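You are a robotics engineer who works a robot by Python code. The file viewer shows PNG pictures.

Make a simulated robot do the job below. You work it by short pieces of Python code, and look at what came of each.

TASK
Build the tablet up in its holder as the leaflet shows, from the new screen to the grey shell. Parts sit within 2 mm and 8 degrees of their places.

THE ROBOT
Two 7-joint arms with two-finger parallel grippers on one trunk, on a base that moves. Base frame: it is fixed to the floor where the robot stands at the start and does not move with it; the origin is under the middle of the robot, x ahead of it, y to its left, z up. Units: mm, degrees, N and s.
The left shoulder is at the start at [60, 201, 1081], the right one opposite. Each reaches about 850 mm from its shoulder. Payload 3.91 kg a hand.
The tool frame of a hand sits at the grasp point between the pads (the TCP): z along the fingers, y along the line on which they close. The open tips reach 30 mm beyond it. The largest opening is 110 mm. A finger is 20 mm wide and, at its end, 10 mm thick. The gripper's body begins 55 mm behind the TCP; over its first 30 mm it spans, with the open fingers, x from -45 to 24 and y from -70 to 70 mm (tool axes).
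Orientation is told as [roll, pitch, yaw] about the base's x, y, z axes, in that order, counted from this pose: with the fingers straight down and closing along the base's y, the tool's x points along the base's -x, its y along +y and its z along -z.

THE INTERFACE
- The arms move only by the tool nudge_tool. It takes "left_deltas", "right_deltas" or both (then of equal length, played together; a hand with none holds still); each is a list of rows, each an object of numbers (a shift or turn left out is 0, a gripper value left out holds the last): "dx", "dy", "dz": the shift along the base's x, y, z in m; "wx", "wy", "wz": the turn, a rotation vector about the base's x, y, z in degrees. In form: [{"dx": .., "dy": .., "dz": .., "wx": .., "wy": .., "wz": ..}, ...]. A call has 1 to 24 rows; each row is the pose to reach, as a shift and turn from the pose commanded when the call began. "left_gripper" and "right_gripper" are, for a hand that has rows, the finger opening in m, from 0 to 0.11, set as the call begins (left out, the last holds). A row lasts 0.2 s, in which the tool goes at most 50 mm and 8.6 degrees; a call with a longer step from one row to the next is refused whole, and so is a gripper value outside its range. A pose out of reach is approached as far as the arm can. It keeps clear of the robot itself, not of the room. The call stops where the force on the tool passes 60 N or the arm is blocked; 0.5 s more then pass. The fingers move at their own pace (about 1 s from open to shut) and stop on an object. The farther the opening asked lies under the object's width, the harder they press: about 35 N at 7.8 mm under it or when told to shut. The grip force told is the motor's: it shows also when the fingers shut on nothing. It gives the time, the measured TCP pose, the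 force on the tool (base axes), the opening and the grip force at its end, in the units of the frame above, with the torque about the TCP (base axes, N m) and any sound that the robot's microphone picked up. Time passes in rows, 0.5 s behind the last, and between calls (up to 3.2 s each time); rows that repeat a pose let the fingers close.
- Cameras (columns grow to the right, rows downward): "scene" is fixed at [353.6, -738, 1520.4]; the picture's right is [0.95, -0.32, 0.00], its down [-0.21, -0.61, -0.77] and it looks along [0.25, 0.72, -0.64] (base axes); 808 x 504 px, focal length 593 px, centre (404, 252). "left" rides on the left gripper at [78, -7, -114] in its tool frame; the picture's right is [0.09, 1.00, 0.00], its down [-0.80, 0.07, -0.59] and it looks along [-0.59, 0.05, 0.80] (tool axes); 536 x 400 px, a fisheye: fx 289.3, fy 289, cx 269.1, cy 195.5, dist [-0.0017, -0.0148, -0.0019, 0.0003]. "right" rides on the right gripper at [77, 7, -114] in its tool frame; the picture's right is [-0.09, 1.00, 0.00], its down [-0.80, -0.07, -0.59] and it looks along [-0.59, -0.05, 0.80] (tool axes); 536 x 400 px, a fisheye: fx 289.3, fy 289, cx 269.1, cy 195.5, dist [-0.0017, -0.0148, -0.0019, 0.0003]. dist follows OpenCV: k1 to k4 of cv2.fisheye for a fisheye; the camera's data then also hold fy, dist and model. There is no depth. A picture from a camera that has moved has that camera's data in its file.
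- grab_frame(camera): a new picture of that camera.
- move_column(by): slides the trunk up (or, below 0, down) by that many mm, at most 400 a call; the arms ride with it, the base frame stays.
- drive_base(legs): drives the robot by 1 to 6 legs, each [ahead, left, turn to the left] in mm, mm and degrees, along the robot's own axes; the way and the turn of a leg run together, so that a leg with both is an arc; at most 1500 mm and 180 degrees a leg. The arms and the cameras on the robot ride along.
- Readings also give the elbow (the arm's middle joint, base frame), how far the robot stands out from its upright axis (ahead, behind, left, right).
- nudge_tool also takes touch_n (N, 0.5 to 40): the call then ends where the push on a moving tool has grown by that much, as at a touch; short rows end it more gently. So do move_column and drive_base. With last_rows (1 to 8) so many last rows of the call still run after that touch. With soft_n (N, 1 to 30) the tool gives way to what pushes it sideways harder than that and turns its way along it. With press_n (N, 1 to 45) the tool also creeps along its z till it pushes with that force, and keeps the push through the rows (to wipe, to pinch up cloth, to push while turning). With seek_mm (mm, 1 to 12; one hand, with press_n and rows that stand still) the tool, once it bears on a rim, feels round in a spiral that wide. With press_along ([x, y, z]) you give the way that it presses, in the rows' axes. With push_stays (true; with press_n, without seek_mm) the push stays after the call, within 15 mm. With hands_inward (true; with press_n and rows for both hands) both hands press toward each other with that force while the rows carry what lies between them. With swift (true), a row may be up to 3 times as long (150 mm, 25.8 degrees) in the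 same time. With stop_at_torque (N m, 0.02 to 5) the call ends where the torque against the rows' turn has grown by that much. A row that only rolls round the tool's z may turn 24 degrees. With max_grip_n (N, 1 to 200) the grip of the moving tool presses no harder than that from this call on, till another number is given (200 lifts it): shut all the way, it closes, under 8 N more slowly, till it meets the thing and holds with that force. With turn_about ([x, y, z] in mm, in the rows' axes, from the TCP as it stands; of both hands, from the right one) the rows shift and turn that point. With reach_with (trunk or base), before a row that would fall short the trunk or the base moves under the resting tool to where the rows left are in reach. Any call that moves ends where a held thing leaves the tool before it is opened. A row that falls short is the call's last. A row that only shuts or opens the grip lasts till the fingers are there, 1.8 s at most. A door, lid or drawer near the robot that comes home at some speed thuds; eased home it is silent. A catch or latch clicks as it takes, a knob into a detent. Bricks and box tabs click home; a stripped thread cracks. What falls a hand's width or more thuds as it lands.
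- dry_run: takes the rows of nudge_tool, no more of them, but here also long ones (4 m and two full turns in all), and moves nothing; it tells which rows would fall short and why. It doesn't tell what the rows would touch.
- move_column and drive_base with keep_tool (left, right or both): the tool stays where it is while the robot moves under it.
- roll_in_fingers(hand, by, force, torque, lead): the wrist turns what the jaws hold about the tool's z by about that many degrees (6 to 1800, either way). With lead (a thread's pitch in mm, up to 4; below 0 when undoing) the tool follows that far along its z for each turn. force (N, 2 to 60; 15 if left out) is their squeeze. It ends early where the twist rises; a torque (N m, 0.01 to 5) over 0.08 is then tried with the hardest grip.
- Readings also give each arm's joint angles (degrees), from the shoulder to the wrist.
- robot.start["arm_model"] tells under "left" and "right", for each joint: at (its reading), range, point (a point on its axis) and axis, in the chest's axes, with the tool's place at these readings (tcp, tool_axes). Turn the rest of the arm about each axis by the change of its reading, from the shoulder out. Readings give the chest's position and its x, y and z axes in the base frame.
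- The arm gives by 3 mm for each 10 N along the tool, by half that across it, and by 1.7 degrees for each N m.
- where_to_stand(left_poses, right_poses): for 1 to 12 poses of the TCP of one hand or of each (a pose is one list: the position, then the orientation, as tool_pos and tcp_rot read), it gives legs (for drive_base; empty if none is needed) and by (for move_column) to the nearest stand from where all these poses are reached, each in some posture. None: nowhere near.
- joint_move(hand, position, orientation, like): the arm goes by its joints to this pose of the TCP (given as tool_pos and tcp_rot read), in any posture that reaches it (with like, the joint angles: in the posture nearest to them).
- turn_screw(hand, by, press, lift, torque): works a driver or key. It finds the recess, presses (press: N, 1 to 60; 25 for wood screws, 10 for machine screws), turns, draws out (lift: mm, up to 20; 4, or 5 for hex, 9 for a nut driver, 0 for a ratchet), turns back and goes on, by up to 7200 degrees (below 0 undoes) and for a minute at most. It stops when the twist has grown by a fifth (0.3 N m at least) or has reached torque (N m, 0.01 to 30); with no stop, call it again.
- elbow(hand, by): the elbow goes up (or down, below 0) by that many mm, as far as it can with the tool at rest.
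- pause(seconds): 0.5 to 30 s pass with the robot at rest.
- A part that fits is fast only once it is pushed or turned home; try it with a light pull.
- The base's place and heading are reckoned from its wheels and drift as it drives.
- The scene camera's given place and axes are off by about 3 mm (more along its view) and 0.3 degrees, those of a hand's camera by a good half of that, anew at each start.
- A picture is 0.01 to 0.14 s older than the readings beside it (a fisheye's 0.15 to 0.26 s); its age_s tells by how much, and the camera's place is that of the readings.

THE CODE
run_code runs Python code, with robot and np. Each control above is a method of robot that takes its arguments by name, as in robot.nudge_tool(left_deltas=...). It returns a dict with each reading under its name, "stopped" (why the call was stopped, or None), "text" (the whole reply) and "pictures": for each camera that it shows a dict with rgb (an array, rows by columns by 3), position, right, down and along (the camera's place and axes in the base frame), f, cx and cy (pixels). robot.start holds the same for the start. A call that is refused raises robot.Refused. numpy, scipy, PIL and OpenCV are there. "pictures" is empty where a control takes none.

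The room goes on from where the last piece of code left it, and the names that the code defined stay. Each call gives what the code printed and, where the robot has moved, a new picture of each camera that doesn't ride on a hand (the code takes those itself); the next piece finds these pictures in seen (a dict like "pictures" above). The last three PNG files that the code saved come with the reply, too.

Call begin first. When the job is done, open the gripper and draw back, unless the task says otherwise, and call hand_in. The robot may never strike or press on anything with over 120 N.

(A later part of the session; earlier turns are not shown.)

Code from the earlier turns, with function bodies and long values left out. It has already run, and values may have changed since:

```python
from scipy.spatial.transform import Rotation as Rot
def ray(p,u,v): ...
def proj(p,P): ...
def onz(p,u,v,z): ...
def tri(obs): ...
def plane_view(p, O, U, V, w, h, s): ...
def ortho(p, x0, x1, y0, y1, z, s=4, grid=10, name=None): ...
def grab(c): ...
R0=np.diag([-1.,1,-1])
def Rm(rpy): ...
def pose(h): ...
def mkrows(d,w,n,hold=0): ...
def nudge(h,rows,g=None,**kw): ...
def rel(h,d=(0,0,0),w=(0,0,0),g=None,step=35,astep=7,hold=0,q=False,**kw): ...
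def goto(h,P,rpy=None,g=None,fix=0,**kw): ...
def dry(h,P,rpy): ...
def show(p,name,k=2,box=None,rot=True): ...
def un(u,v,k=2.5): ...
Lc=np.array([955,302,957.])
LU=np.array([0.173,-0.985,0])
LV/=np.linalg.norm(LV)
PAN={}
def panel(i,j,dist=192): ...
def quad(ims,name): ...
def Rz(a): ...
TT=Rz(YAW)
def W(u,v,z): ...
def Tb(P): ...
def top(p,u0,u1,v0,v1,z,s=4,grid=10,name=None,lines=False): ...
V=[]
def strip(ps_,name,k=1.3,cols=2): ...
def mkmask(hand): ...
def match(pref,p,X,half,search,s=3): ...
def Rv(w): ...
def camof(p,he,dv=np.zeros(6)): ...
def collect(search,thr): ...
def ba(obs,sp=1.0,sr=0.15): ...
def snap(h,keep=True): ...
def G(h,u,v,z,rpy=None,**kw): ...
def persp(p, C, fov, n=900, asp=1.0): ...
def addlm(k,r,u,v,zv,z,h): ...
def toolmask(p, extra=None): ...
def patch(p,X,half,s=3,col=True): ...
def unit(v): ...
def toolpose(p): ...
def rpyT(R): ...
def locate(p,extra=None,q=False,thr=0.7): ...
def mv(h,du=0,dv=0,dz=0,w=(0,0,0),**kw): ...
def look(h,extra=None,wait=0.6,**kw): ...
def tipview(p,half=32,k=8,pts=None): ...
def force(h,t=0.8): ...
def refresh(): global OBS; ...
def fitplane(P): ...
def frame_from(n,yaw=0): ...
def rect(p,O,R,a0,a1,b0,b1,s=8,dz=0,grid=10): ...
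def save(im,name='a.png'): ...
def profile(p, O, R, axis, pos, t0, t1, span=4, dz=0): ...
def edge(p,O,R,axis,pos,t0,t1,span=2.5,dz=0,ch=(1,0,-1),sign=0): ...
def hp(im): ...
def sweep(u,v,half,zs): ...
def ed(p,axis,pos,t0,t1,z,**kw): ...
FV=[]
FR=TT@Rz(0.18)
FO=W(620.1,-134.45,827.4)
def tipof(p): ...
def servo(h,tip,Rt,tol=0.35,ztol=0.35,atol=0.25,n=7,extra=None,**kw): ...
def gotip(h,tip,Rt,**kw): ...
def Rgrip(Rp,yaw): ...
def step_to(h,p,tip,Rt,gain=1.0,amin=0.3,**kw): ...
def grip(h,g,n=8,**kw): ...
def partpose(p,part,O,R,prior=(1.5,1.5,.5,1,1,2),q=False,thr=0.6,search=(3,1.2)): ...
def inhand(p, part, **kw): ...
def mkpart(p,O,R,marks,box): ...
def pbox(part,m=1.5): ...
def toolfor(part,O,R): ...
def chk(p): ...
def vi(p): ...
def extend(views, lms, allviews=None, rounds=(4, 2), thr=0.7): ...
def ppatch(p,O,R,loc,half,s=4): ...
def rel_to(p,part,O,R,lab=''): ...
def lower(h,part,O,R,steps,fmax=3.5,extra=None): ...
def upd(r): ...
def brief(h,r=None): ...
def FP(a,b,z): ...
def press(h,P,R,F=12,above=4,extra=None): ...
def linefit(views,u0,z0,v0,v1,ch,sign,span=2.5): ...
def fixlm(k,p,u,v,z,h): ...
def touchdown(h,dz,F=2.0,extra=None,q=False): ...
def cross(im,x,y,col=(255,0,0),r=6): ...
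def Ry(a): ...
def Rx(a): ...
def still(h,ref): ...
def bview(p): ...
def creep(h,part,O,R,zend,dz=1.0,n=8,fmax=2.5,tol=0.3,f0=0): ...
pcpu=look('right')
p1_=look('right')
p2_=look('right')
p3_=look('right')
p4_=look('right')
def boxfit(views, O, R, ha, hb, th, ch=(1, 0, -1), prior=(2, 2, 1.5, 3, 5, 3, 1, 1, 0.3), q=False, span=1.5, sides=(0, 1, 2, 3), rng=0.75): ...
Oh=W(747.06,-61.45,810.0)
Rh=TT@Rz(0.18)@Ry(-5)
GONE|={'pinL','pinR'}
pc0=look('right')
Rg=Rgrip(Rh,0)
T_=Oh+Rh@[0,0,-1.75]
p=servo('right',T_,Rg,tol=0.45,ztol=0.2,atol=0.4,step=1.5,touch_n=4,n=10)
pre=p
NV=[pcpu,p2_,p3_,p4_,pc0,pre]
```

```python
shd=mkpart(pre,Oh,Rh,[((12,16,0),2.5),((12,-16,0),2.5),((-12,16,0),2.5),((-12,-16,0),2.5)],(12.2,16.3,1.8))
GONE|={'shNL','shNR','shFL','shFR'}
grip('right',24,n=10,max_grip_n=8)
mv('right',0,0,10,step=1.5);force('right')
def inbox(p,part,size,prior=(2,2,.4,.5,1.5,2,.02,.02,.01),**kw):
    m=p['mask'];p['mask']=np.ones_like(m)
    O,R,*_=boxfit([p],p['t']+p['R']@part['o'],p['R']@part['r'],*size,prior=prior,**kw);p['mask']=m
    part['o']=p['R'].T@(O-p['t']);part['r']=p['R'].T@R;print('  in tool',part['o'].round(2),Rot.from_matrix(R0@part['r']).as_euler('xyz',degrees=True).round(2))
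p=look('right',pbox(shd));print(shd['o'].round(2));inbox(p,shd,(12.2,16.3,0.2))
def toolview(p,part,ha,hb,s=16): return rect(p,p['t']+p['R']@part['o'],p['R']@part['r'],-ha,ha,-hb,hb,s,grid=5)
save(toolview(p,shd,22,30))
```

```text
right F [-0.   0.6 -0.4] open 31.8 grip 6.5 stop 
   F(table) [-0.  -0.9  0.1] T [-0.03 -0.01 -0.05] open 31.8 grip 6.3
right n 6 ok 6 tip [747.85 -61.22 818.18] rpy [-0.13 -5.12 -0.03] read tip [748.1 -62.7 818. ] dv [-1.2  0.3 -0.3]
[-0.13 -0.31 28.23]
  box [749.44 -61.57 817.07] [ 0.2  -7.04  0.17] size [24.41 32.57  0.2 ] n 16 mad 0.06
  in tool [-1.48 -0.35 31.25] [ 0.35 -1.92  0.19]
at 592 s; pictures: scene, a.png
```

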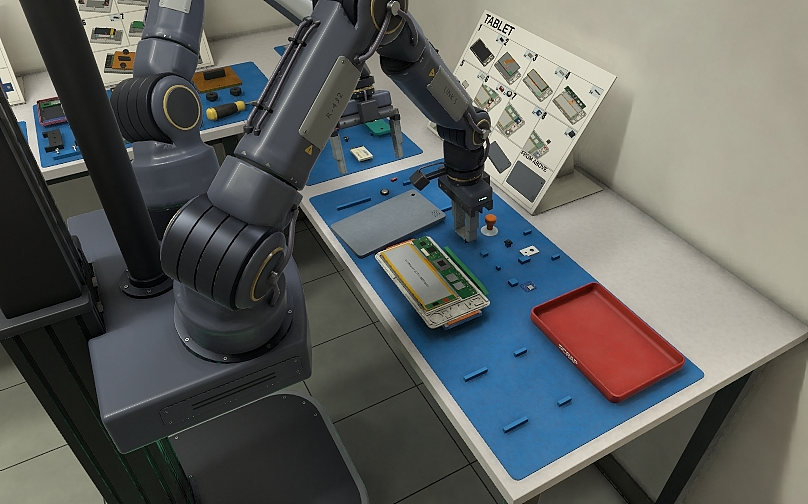

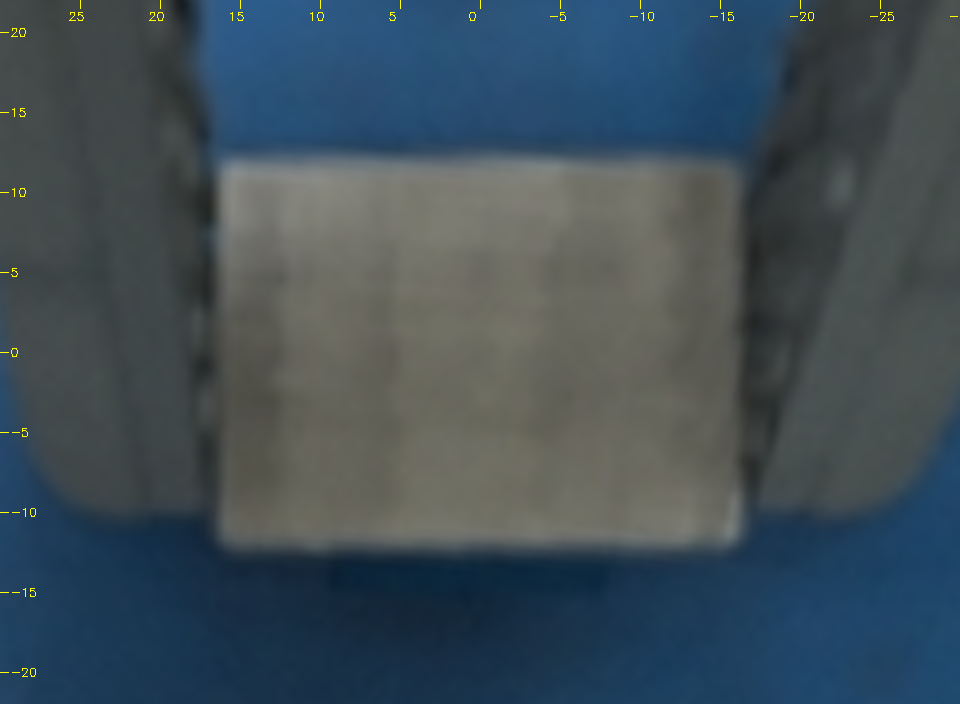

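```python
shd['o']=np.array([-0.13,-0.1,28.3]);shd['r']=pre['R'].T@Rh
inbox(p,shd,(12.2,16.0,0.2),prior=(2,2,.01,.01,.01,2,.3,.3,.01))
HO=FP(34.5,3.0,834.7)
mv('right',0,0,45,step=8)
tip,Rt=toolfor(shd,HO+[0,0,28],FR);gotip('right',tip,Rt,step=20)
G('left',660,-10,880,[0,-42,-90],q=True)
pl0=look('left',q=True);print(pl0['names'])
tip,Rt=toolfor(shd,HO+[0,0,9],FR);gotip('right',tip,Rt,step=8)
GONE.add('f_cpu')
p=look('right',pbox(shd));print(p['names']);rel_to(p,shd,HO,FR)
pl1=still('left',pl0)
save(np.vstack([persp(pl0,HO,70,1000,0.4),persp(pl1,HO,70,1000,0.4)]))
save(rect(p,FO,FR,15,55,-22,28,20,dz=834.3-827.4,grid=5),'b.png')
```

```text
box [747.64 -61.41 819.87] [ 0.09 -4.96  0.12] size [24.38 31.64  0.2 ] n 16 mad 0.04
  in tool [ 0.06 -0.2  28.3 ] [0.24 0.15 0.15]
locate: too few 0
[]
right n 11 ok 11 tip [ 654.54 -129.95  842.92] rpy [-0.37 -0.41  0.05] read tip [ 654.  -131.2  845.1] dv [-0.7 -0.4  0.3]
['frFR', 'p1', 'frNR', 'clL1', 'clL2', 'f_c1', 'f_cn', 'f_wb', 'f_t2', 'f_b1', 'f_b2']
   off [-0.13  1.21  9.92] ang [-0.14 -0.25  0.02] tipz 842.92 n 11
at 598 s; pictures: scene, a.png, b.png
```

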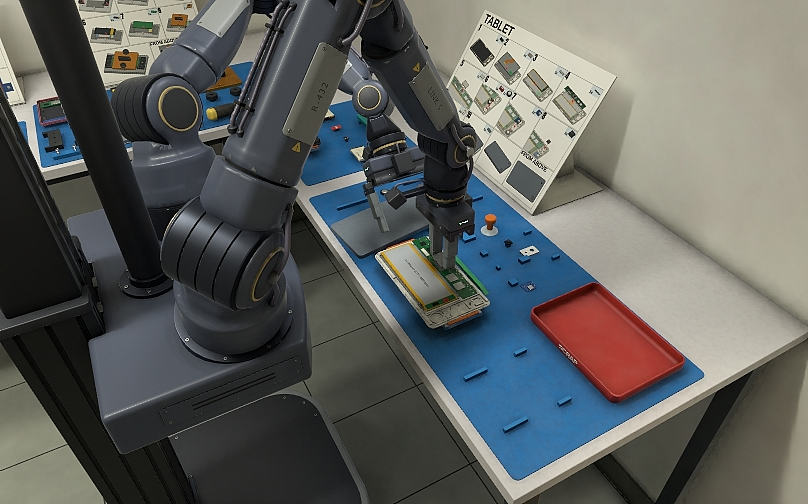

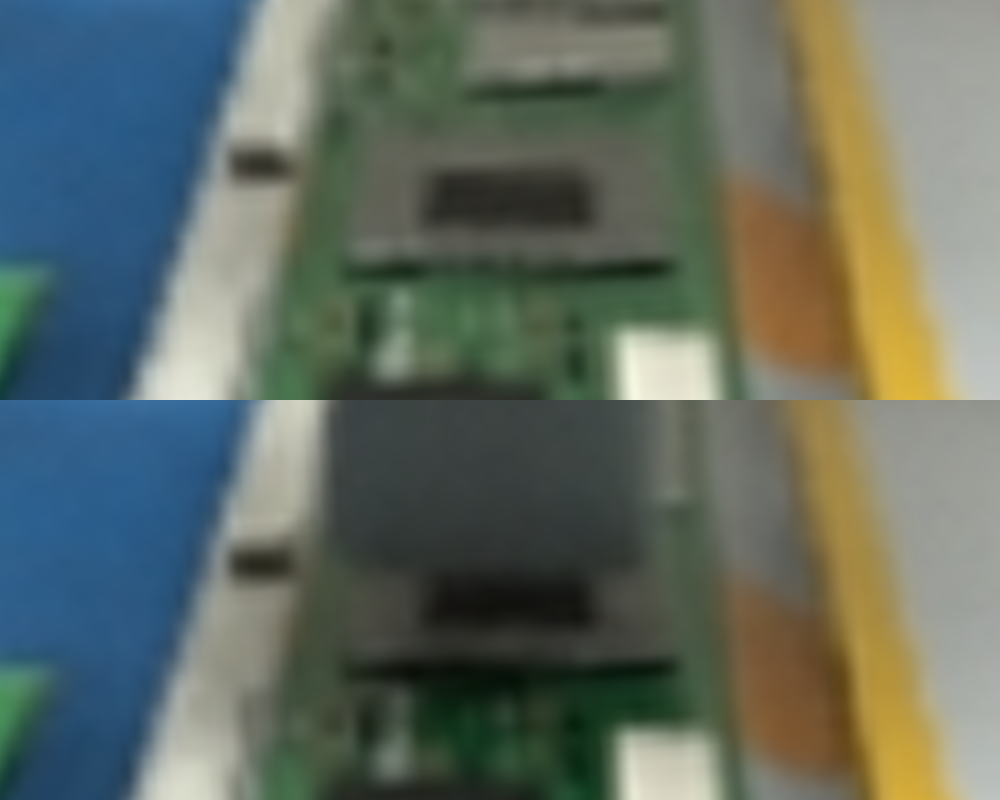

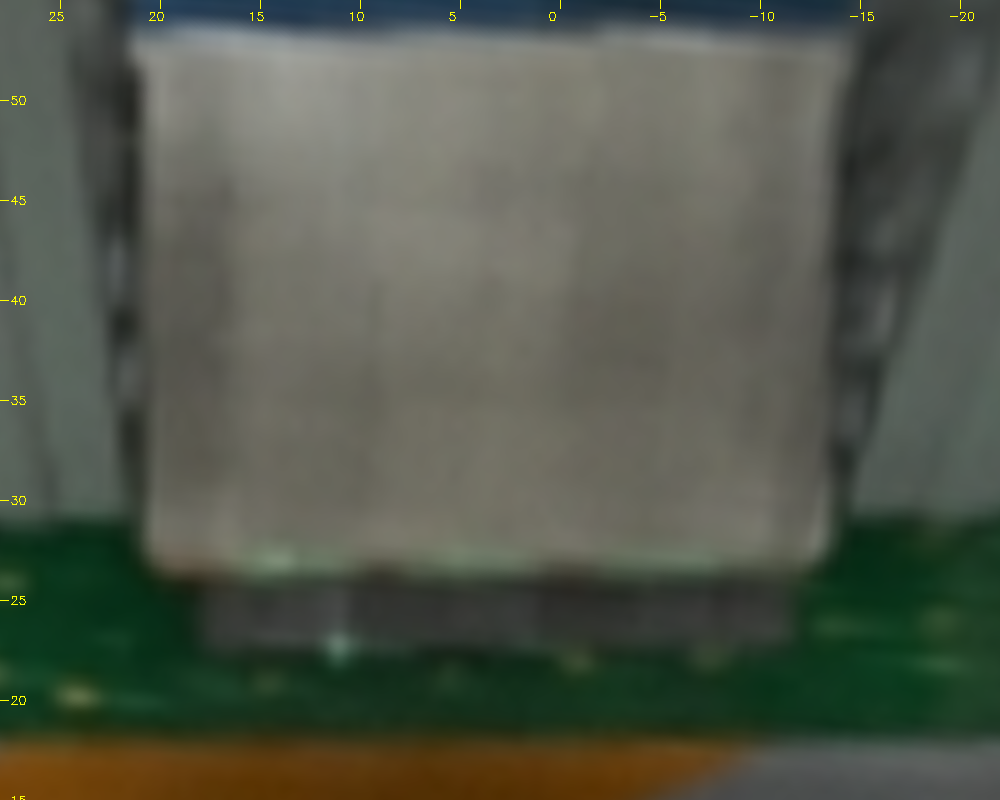

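```python
HO=FP(34.2,3.1,834.0)
tip,Rt=toolfor(shd,HO+[0,0,3.5],FR)
step_to('right',p,tip,Rt,step=1.5,touch_n=3)
p=servo('right',tip,Rt,tol=0.3,ztol=0.7,atol=0.35,extra=pbox(shd),step=1.5,touch_n=3);rel_to(p,shd,HO,FR)
def gam(im,g=0.6): return (255*(im/255.)**g).astype(np.uint8)
def hview(p):
    b=gam(np.vstack([persp(pl0,FP(34.5,3,834.7),50,800,0.4),persp(still('left',pl0),FP(34.5,3,834.7),50,800,0.4)]))
    a=gam(np.vstack([rect(q,FO,FR,18,50,-20,26,10,dz=833.5-827.4,grid=5) for q in(pc0,p)]))
    save(np.hstack([b,a]))
hview(p)
```

```text
servo n 11 err [-0.66 -0.81  2.25] [ 0.15  0.16 -0.01]
  servo n 11 err [-0.23  0.36 -0.64] [ 0.18  0.23 -0.01]
  servo n 11 err [-0.2   0.34 -0.62] [ 0.17  0.24 -0.01]
  servo n 11 err [ 0.32  0.28 -0.08] [ 0.18  0.28 -0.01]
  servo n 11 err [ 0.28  0.28 -0.12] [ 0.18  0.28 -0.01]
   off [-0.29 -0.28  3.62] ang [-0.18 -0.28  0.01] tipz 835.92 n 11
at 605 s; pictures: scene, a.png
```

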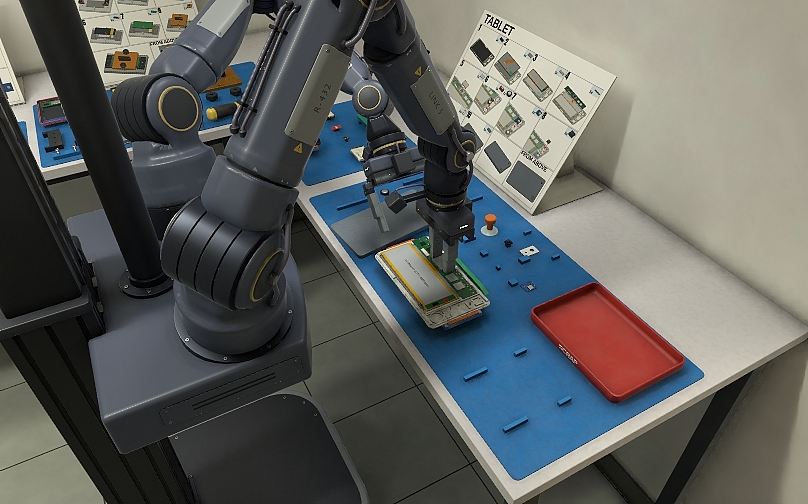

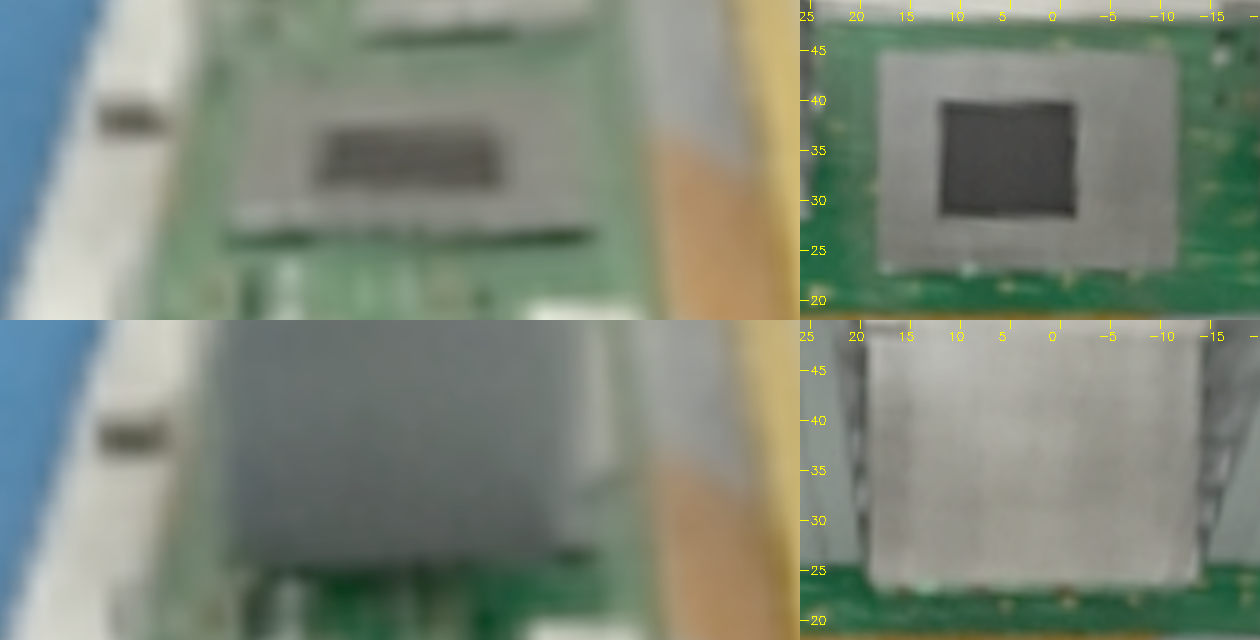

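```python
HO=FP(33.95,3.15,834.0)
p=creep('right',shd,HO,FR,-1.5,dz=1.0,n=10,fmax=2.0,tol=0.35);hview(p)
```

```text
F(table) [-0.2 -0.3 -0.1] T [ 0.01 -0.01  0.01] open 31.8 grip 6.6
  off [-0.03 -0.32  3.61] tipz 835.91 n 11
   F(table) [ 0.3 -0.9 -0.2] T [-0.01  0.03 -0.02] open 31.8 grip 7.3
  off [ 0.24 -0.76  2.74] tipz 835.04 n 11
   F(table) [-0.3 -0.1  0.7] T [-0.01 -0.01  0.04] open 31.8 grip 6.6
  off [-0.25 -0.73  2.1 ] tipz 834.4 n 11
   F(table) [0.2 0.5 0.2] T [-0.03 -0.01  0.03] open 31.8 grip 6.7
  off [ 0.16 -0.25  0.95] tipz 833.25 n 11
   F(table) [ 1.1 -0.1  0.8] T [ 0.01 -0.01 -0.04] open 31.8 grip 7.0
  off [ 0.58 -0.69  0.49] tipz 832.79 n 11
   F(table) [-0.1 -1.   5. ] T [0.07 0.03 0.03] open 31.6 grip 6.4
  off [0.51 0.   0.03] tipz 832.33 n 11
at 612 s; pictures: scene, a.png
```

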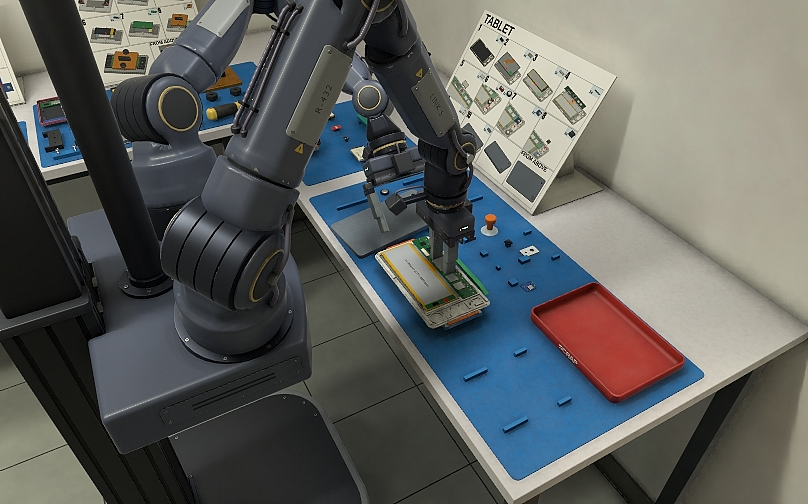

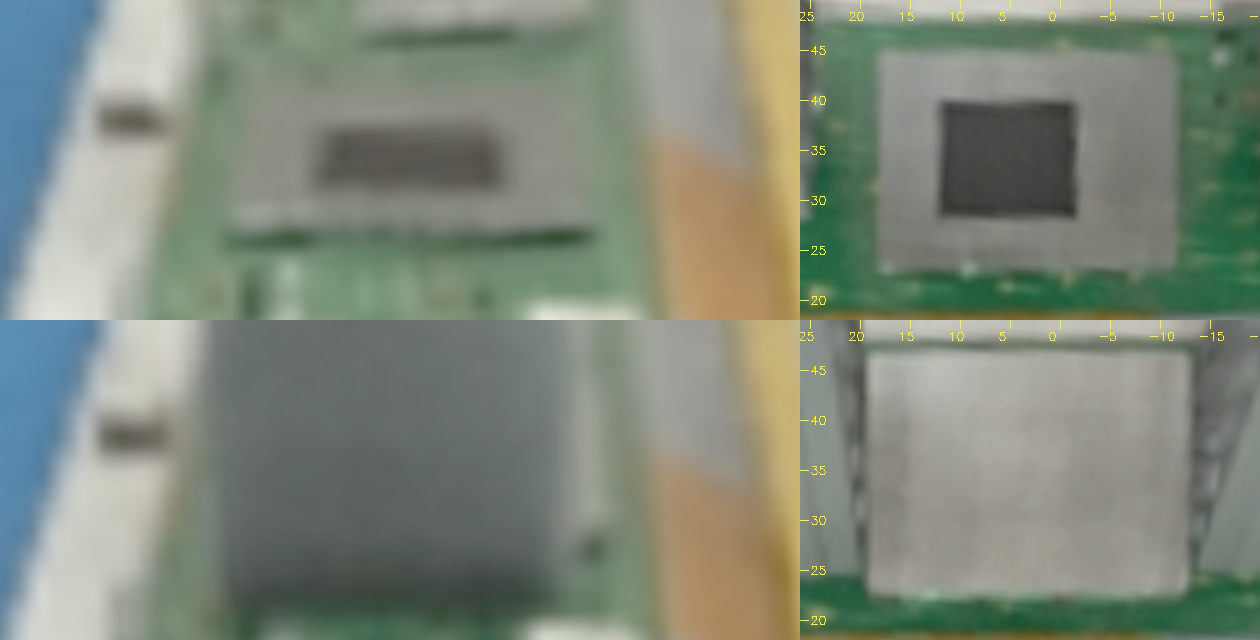

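```python
mv('right',-0.6,0,1.6,step=0.5)
HO=FP(33.85,3.15,834.0)
p=creep('right',shd,HO,FR,-1.5,dz=0.8,n=10,fmax=2.5,tol=0.3);hview(p);inbox(p,dict(shd),(12.2,16.0,0.2),prior=(2,2,.01,.01,.01,2,.3,.3,.01))
```

```text
F(table) [ 1.6 -0.9  1.8] T [-0.03 -0.01  0.  ] open 31.6 grip 6.9
  off [-0.31  0.84  0.18] tipz 832.48 n 11
   F(table) [1.5 1.2 1.9] T [-0.   -0.02  0.  ] open 32.0 grip 6.7
  off [-0.61  0.83  0.18] tipz 832.48 n 11
   F(table) [ 0.6  0.2 -0.7] T [-0.02  0.   -0.02] open 32.0 grip 6.7
  off [ 0.06 -0.09  0.89] tipz 833.19 n 11
   F(table) [0.1 0.3 0. ] T [0.   0.   0.01] open 32.0 grip 6.7
  off [ 0.03 -0.01  0.87] tipz 833.17 n 11
   F(table) [-0.3  0.8  2.9] T [0.06 0.03 0.01] open 31.6 grip 6.4
  off [-0.4   0.02  0.07] tipz 832.37 n 11
  box [ 653.01 -131.17  834.07] [-0.1  -0.22 -0.19] size [23.44 32.14  0.2 ] n 16 mad 0.09
  in tool [ 0.6  -0.19 28.3 ] [ 0.23  0.16 -0.2 ]
at 619 s; pictures: scene, a.png
```

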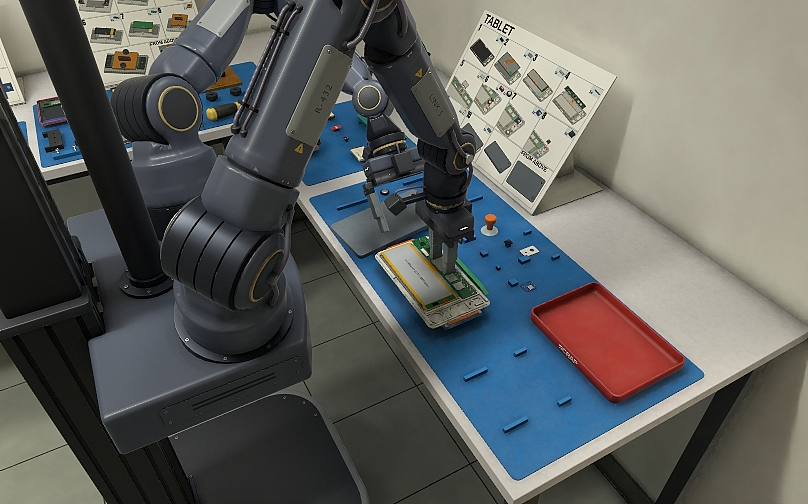

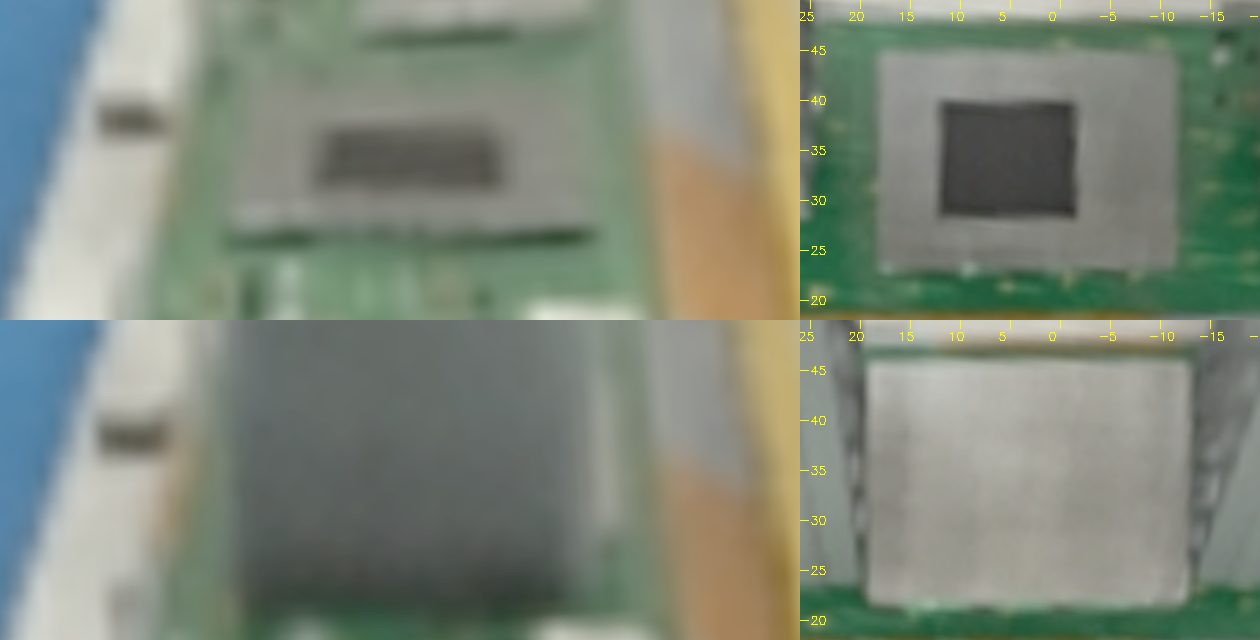

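```python
mv('right',0.2,0,0.5,step=0.5);force('right');p=look('right',pbox(shd),q=True);rel_to(p,shd,HO,FR)
grip('right',36,n=6)
mv('right',0,0,22,step=3)
p=look('right');hview(p)
```

```text
F(table) [-1.   0.1  2. ] T [0.01 0.05 0.01] open 31.6 grip 6.9
   off [-0.16 -0.16  0.16] ang [-0.09 -0.19  0.01] tipz 832.46 n 11
right F [ 0.3 -1.6  1.6] open 35.4 grip 0.0 stop 
right n 13 ok 11 tip [ 653.62 -130.52  852.8 ] rpy [-0.35 -0.25  0.05] read tip [ 653.9 -132.4  852.5] dv [ 0.5 -0.7 -0.8]
at 625 s; pictures: scene, a.png
```

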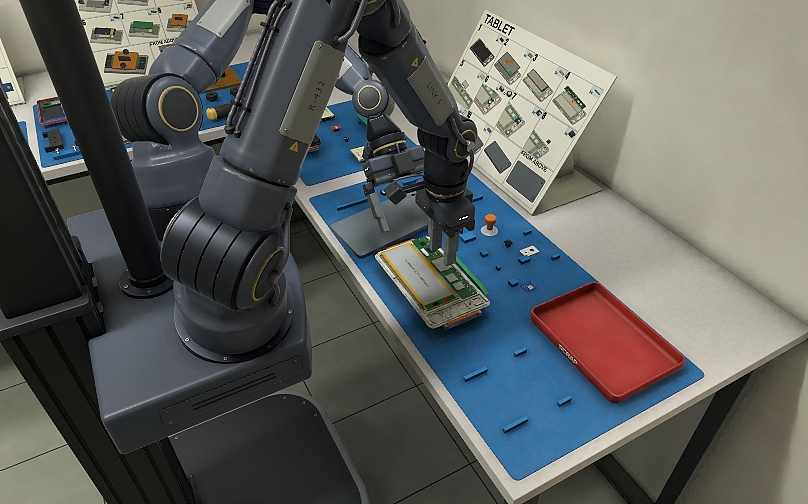

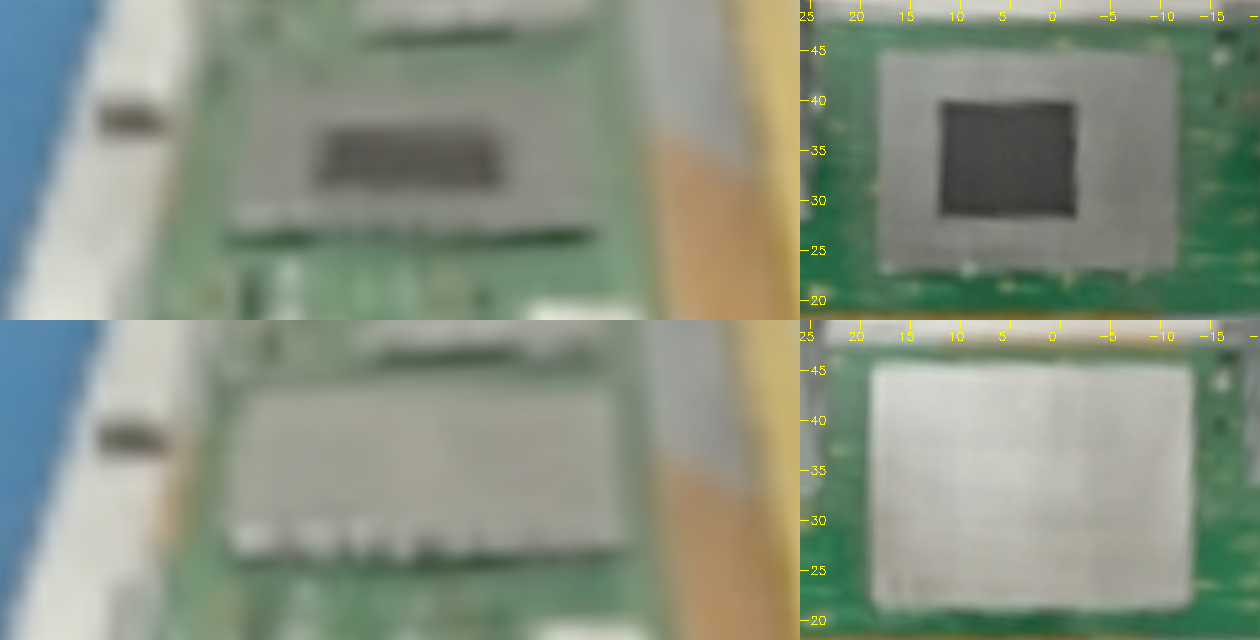

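```python
Rg=Rgrip(FR,0)
grip('right',0,n=8,max_grip_n=40)
P=FP(33.5,3,834.2)
gotip('right',P+[0,0,5],Rg,step=5)
p=servo('right',P+[0,0,3],Rg,tol=0.8,ztol=1,atol=0.5,n=3,step=2,touch_n=3)
p=touchdown('right',5,F=1.5)
for i in range(3):
    mv('right',0.35,0,-1.0,step=0.5);force('right');p=look('right',wait=0)
mv('right',0,0,22,step=3)
grip('right',50,n=5);p=look('right');hview(p)
```

```text
right F [ 0.3 -0.2  0.1] open 0.0 grip 27.1 stop 
  servo n 14 err [ 0.01 -1.25 -2.53] [-0.29 -0.16  0.11]
  servo n 14 err [-0.05 -0.79 -0.47] [-0.27 -0.1   0.13]
   F(table) [-0.2 -0.3  0.2] T [-0.   -0.01  0.03] open 0.0 grip 27.3
   !! heard: snap
right F [-0.4  0.7  2.8] open 0.0 grip 27.1 stop stopped in row 7 (right hand): the force on the tool changed by as much as was asked; the 
   F(table) [-0.6  1.4  1.5] T [ 0.03 -0.01 -0.02] open 0.0 grip 27.6
   F(table) [1.  0.8 3.4] T [ 0.   -0.05 -0.04] open 0.0 grip 27.6
right n 14 ok 9 tip [ 653.4  -130.94  834.54] rpy [0.29 0.   0.09] read tip [ 653.4 -132.7  835.7] dv [-0.3 -0.4 -0. ]
   F(table) [-0.9 -0.3  2.1] T [ 0.03  0.04 -0.03] open 0.0 grip 27.2
right n 14 ok 13 tip [ 653.8  -130.74  834.41] rpy [0.25 0.1  0.08] read tip [ 654.  -132.3  835.7] dv [-0.1 -0.   0.1]
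   F(table) [ 0.2 -0.6  4.6] T [-0.03 -0.02  0.  ] open 0.0 grip 26.9
right n 14 ok 13 tip [ 653.98 -130.58  834.26] rpy [ 0.24 -0.02  0.09] read tip [ 654.1 -132.2  835.6] dv [-0.1 -2.  -0.3]
   F(table) [-2.4 -1.5 10.4] T [-0.07  0.07 -0.02] open 0.0 grip 26.8
right n 14 ok 13 tip [ 654.1  -130.58  834.15] rpy [0.21 0.15 0.12] read tip [ 654.6 -131.   834.2] dv [-0.9  0.6 -0. ]
right F [0.3 0.1 0.8] open 49.9 grip 0.0 stop 
right n 13 ok 12 tip [ 654.93 -130.93  854.16] rpy [-0.1   0.01  0.09] read tip [ 656.  -132.2  854.6] dv [-0.5 -0.4 -1.3]
at 643 s; pictures: scene, a.png
```

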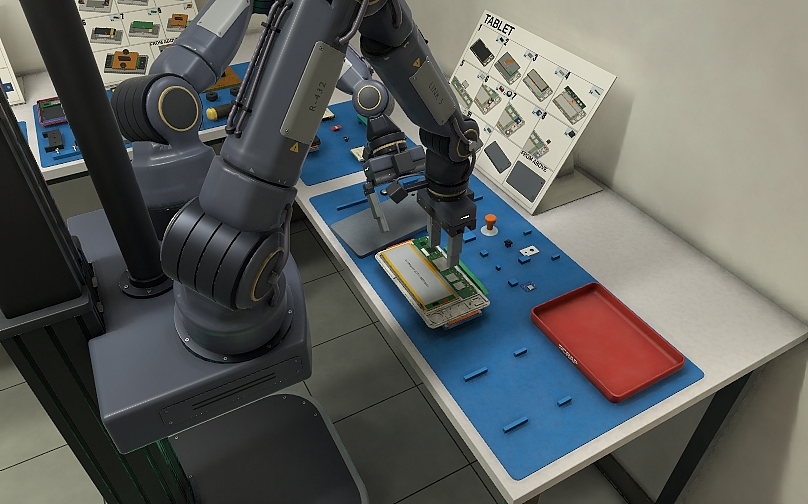

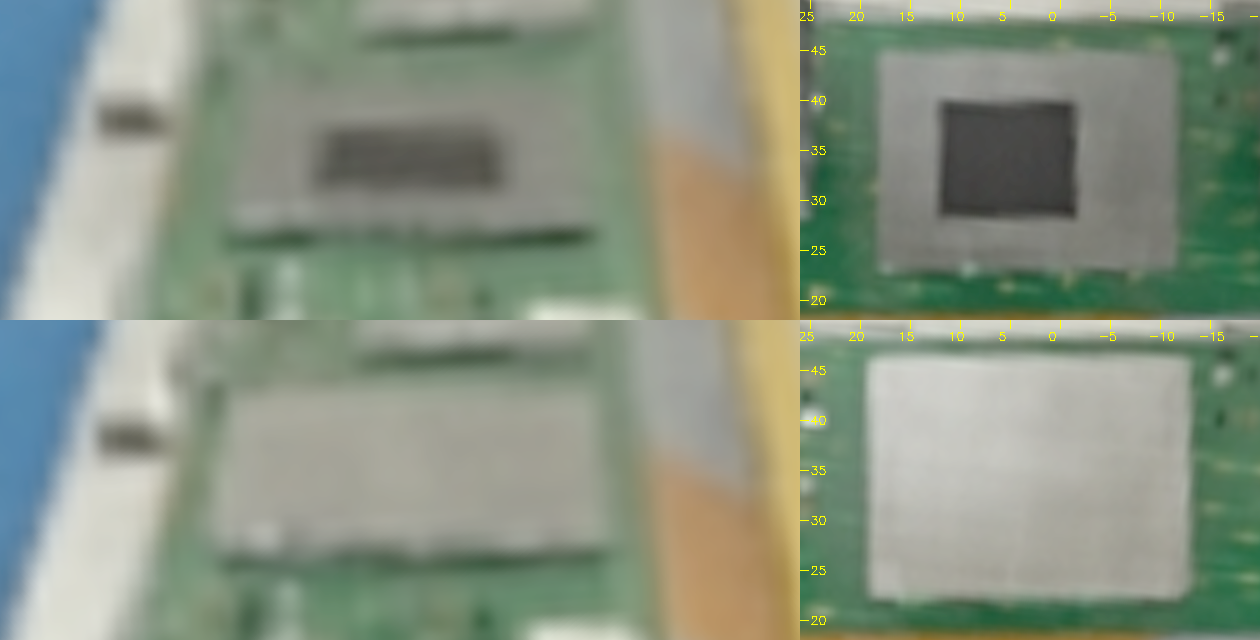

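```python
gotip('right',FP(0,-100,900),Rgrip(FR,45),g=110,max_grip_n=200)
G('right',620,-300,960,[0,0,45],q=True)
G('left',660,100,930,[0,-20,-60],q=True)
G('left',690,170,900,[0,0,0],q=True)
G('left',725,170,865,[0,0,0],q=True);s1=look('left')
G('left',690,170,865,[0,0,0],q=True);s2=look('left')
G('left',735,175,860,[0,-45,0],q=True);s3=look('left')
G('left',705,165,880,[0,-15,-40],q=True)
G('left',705,150,868,[0,0,-90],q=True);s4=look('left')
G('left',705,150,862,[0,-45,-90],q=True);s5=look('left')
G('left',705,170,900,[0,0,-45],q=True)
Pr=W(724.6,185.1,805);Ps=W(684.2,151.3,805)
save(np.vstack([np.hstack([top(q,709,739,170,200,806,12,5) for q in(s1,s4)]+[persp(q,Pr,30,360) for q in(s3,s5)]),np.hstack([top(q,669,699,136,166,805,12,5) for q in(s2,s4)]+[persp(q,Ps,30,360) for q in(s3,s5)])]))
C=Lc+LU*((1-2)*101+45)+LV*35
save(np.hstack([plane_view(PAN[1,1],C+LU*(-5)-LV*42,LU,LV,55,85,12),plane_view(PAN[1,2],C+LU*(101-40)-LV*20,LU,LV,55,85,12)]),'b.png')
```

```text
left n 2 ok 2 tip [724.92 167.72 834.35] rpy [-0.13 -0.47 -0.19] read tip [723.8 168.3 835.8] dv [-0.4 -1.2 -0.3]
left n 3 ok 3 tip [691.87 171.36 834.09] rpy [0.18 0.02 0.31] read tip [691.7 171.5 835. ] dv [ 1.3 -0.7 -1.5]
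locate: too few 1
locate: too few 0
locate: too few 0
at 666 s; pictures: scene, a.png, b.png
```

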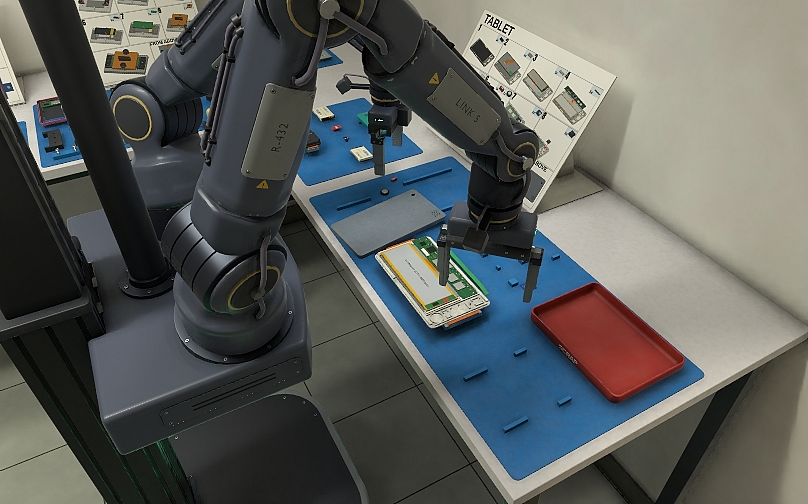

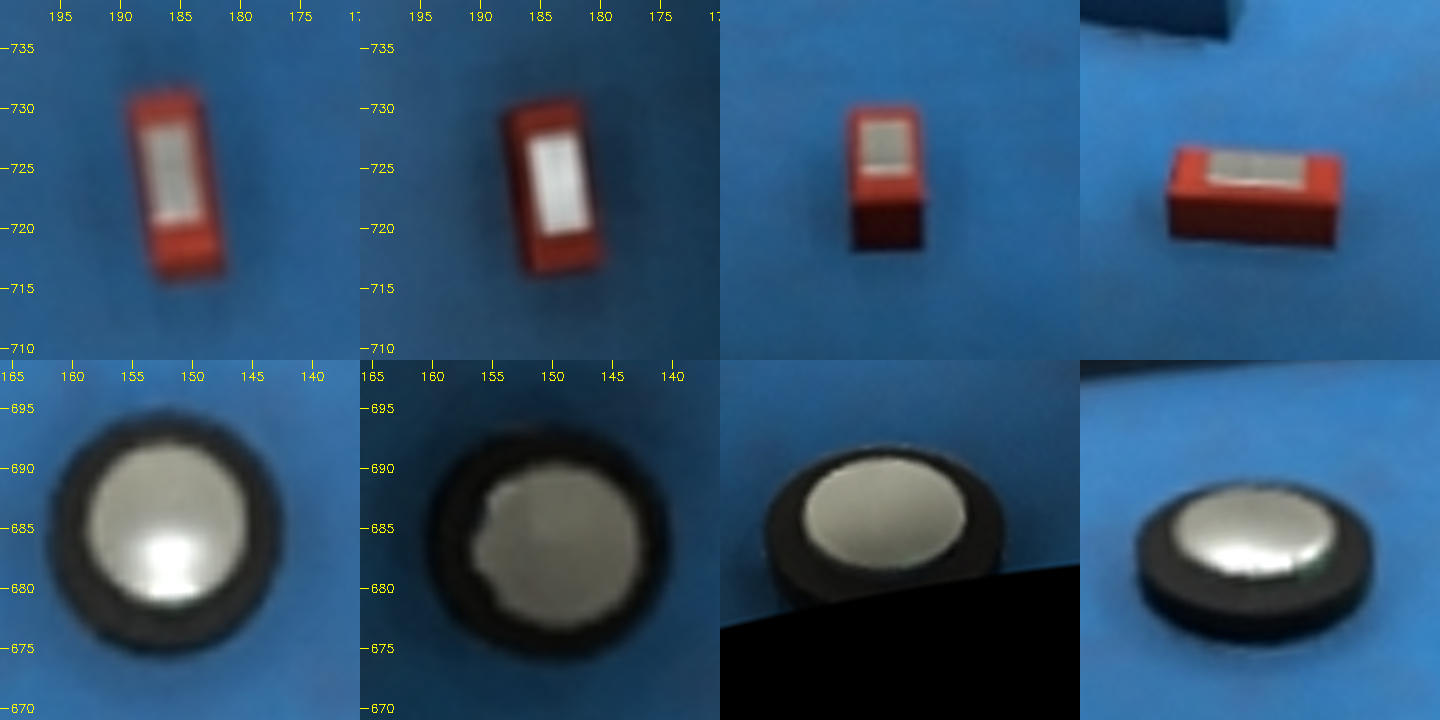

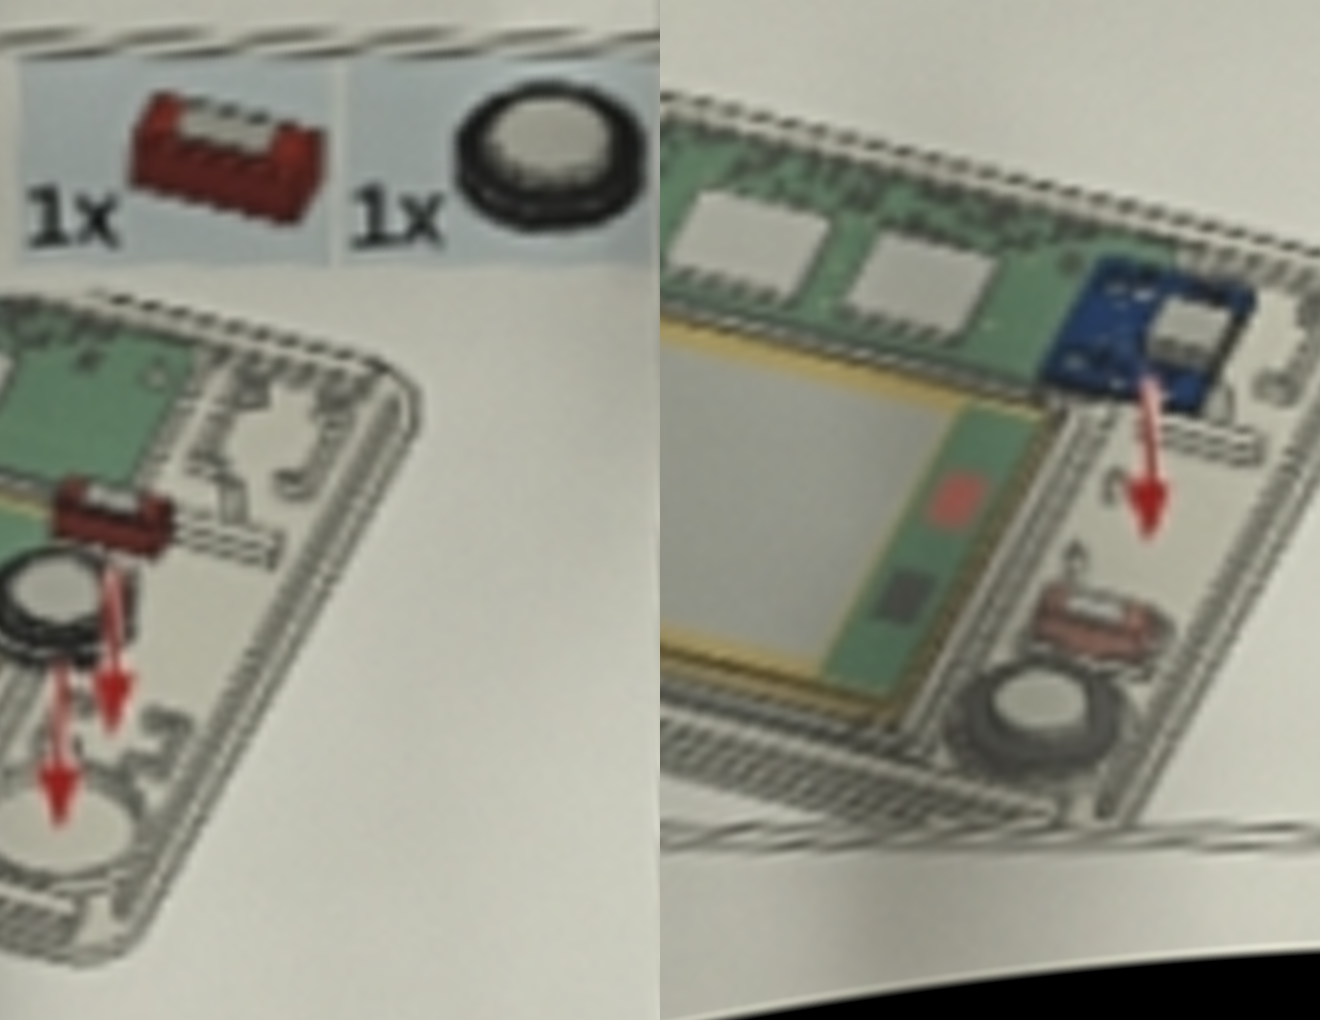

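```python
LV_=[]
G('right',620,-420,980,[0,0,45],q=True)
G('left',640,-100,920,[0,0,-60],q=True)
for (u,v,z,rpy) in [(600,-234,872,[0,0,-90]),(640,-234,872,[0,0,-90]),(600,-295,880,[0,0,-90]),(650,-295,880,[0,0,-90]),(640,-234,885,[0,0,-45]),(620,-230,872,[0,0,0])]:
    G('left',u,v,z,rpy,q=True);LV_.append(look('left'))
G('left',640,-100,930,[0,0,0],q=True)
G('left',680,100,930,[0,0,0],q=True)
G('right',620,-260,900,[0,0,60],q=True)
for (u,v,z,rpy) in [(590,-234,872,[0,0,90]),(640,-234,872,[0,0,90]),(590,-170,878,[0,0,90]),(645,-170,878,[0,0,90]),(620,-234,890,[0,0,45]),(620,-234,872,[0,0,0]),(665,-234,872,[0,0,0]),(715,-234,875,[0,0,0])]:
    G('right',u,v,z,rpy,q=True);LV_.append(look('right'))
save(top(LV_[8],555,685,-262,-160,833,10))
```

```text
left n 8 ok 7 tip [ 599.88 -231.07  840.51] rpy [  0.33   0.11 -89.84] read tip [ 599.9 -233.1  841.4] dv [ 1.6 -1.4  0. ]
left n 9 ok 8 tip [ 641.54 -233.26  841.63] rpy [ -0.18   0.11 -90.23] read tip [ 641.5 -235.   840.6] dv [ 0.4 -0.1  0.5]
left n 9 ok 8 tip [ 601.74 -291.55  852.04] rpy [ -0.14   0.08 -90.21] read tip [ 601.8 -292.5  852.2] dv [2.5 0.5 0.5]
left n 9 ok 8 tip [ 649.82 -293.77  850.77] rpy [  0.3   -0.06 -89.68] read tip [ 649.6 -295.5  850.2] dv [0.3 2.  0.1]
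left n 12 ok 11 tip [ 639.55 -232.45  856.08] rpy [  0.04  -0.16 -44.79] read tip [ 639.6 -233.9  857.1] dv [ 0.5  0.5 -0.1]
   !! left hand out of reach, approached as far as the arm can: row 4 (row 4: the arm would meet the other arm; short by 4.0 mm and 6.0 degrees)
left n 13 ok 12 tip [ 631.79 -232.45  848.03] rpy [ -0.11   0.03 -25.4 ] read tip [ 632.2 -233.3  848.4] dv [-0.1  0.4  0.2]
right n 8 ok 7 tip [ 589.74 -234.06  841.25] rpy [-0.12 -0.09 90.  ] read tip [ 589.6 -234.7  841. ] dv [ 0.2  0.  -0.7]
right n 8 ok 8 tip [ 641.16 -235.15  839.46] rpy [-0.25 -0.1  90.01] read tip [ 640.8 -234.8  840.4] dv [0.1 0.6 0.2]
right n 9 ok 9 tip [ 590.55 -170.86  848.65] rpy [-0.17 -0.05 90.05] read tip [ 590.  -171.   848.9] dv [ 0.2 -0.4 -0.4]
right n 13 ok 11 tip [ 644.06 -168.37  849.79] rpy [-0.08 -0.12 90.08] read tip [ 644.2 -169.1  850.2] dv [-1.  -0.9  0. ]
right n 7 ok 7 tip [ 621.17 -231.82  858.71] rpy [ 0.23  0.41 44.94] read tip [ 620.1 -232.6  859.4] dv [0.6 0.1 0.4]
right n 7 ok 6 tip [ 621.26 -232.92  841.17] rpy [-0.23  0.35 -0.32] read tip [ 620.6 -233.3  841.8] dv [-2.  -0.6 -0.1]
right n 13 ok 8 tip [ 665.83 -233.57  841.25] rpy [ 0.16 -0.22  0.24] read tip [ 664.5 -234.5  841.6] dv [-0.4  0.4 -1.3]
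right n 7 ok 7 tip [ 715.87 -234.47  845.69] rpy [-0.3   0.05 -0.28] read tip [ 716.2 -235.6  844.9] dv [ 0.1 -0.9 -1.2]
at 703 s; pictures: scene, a.png
```

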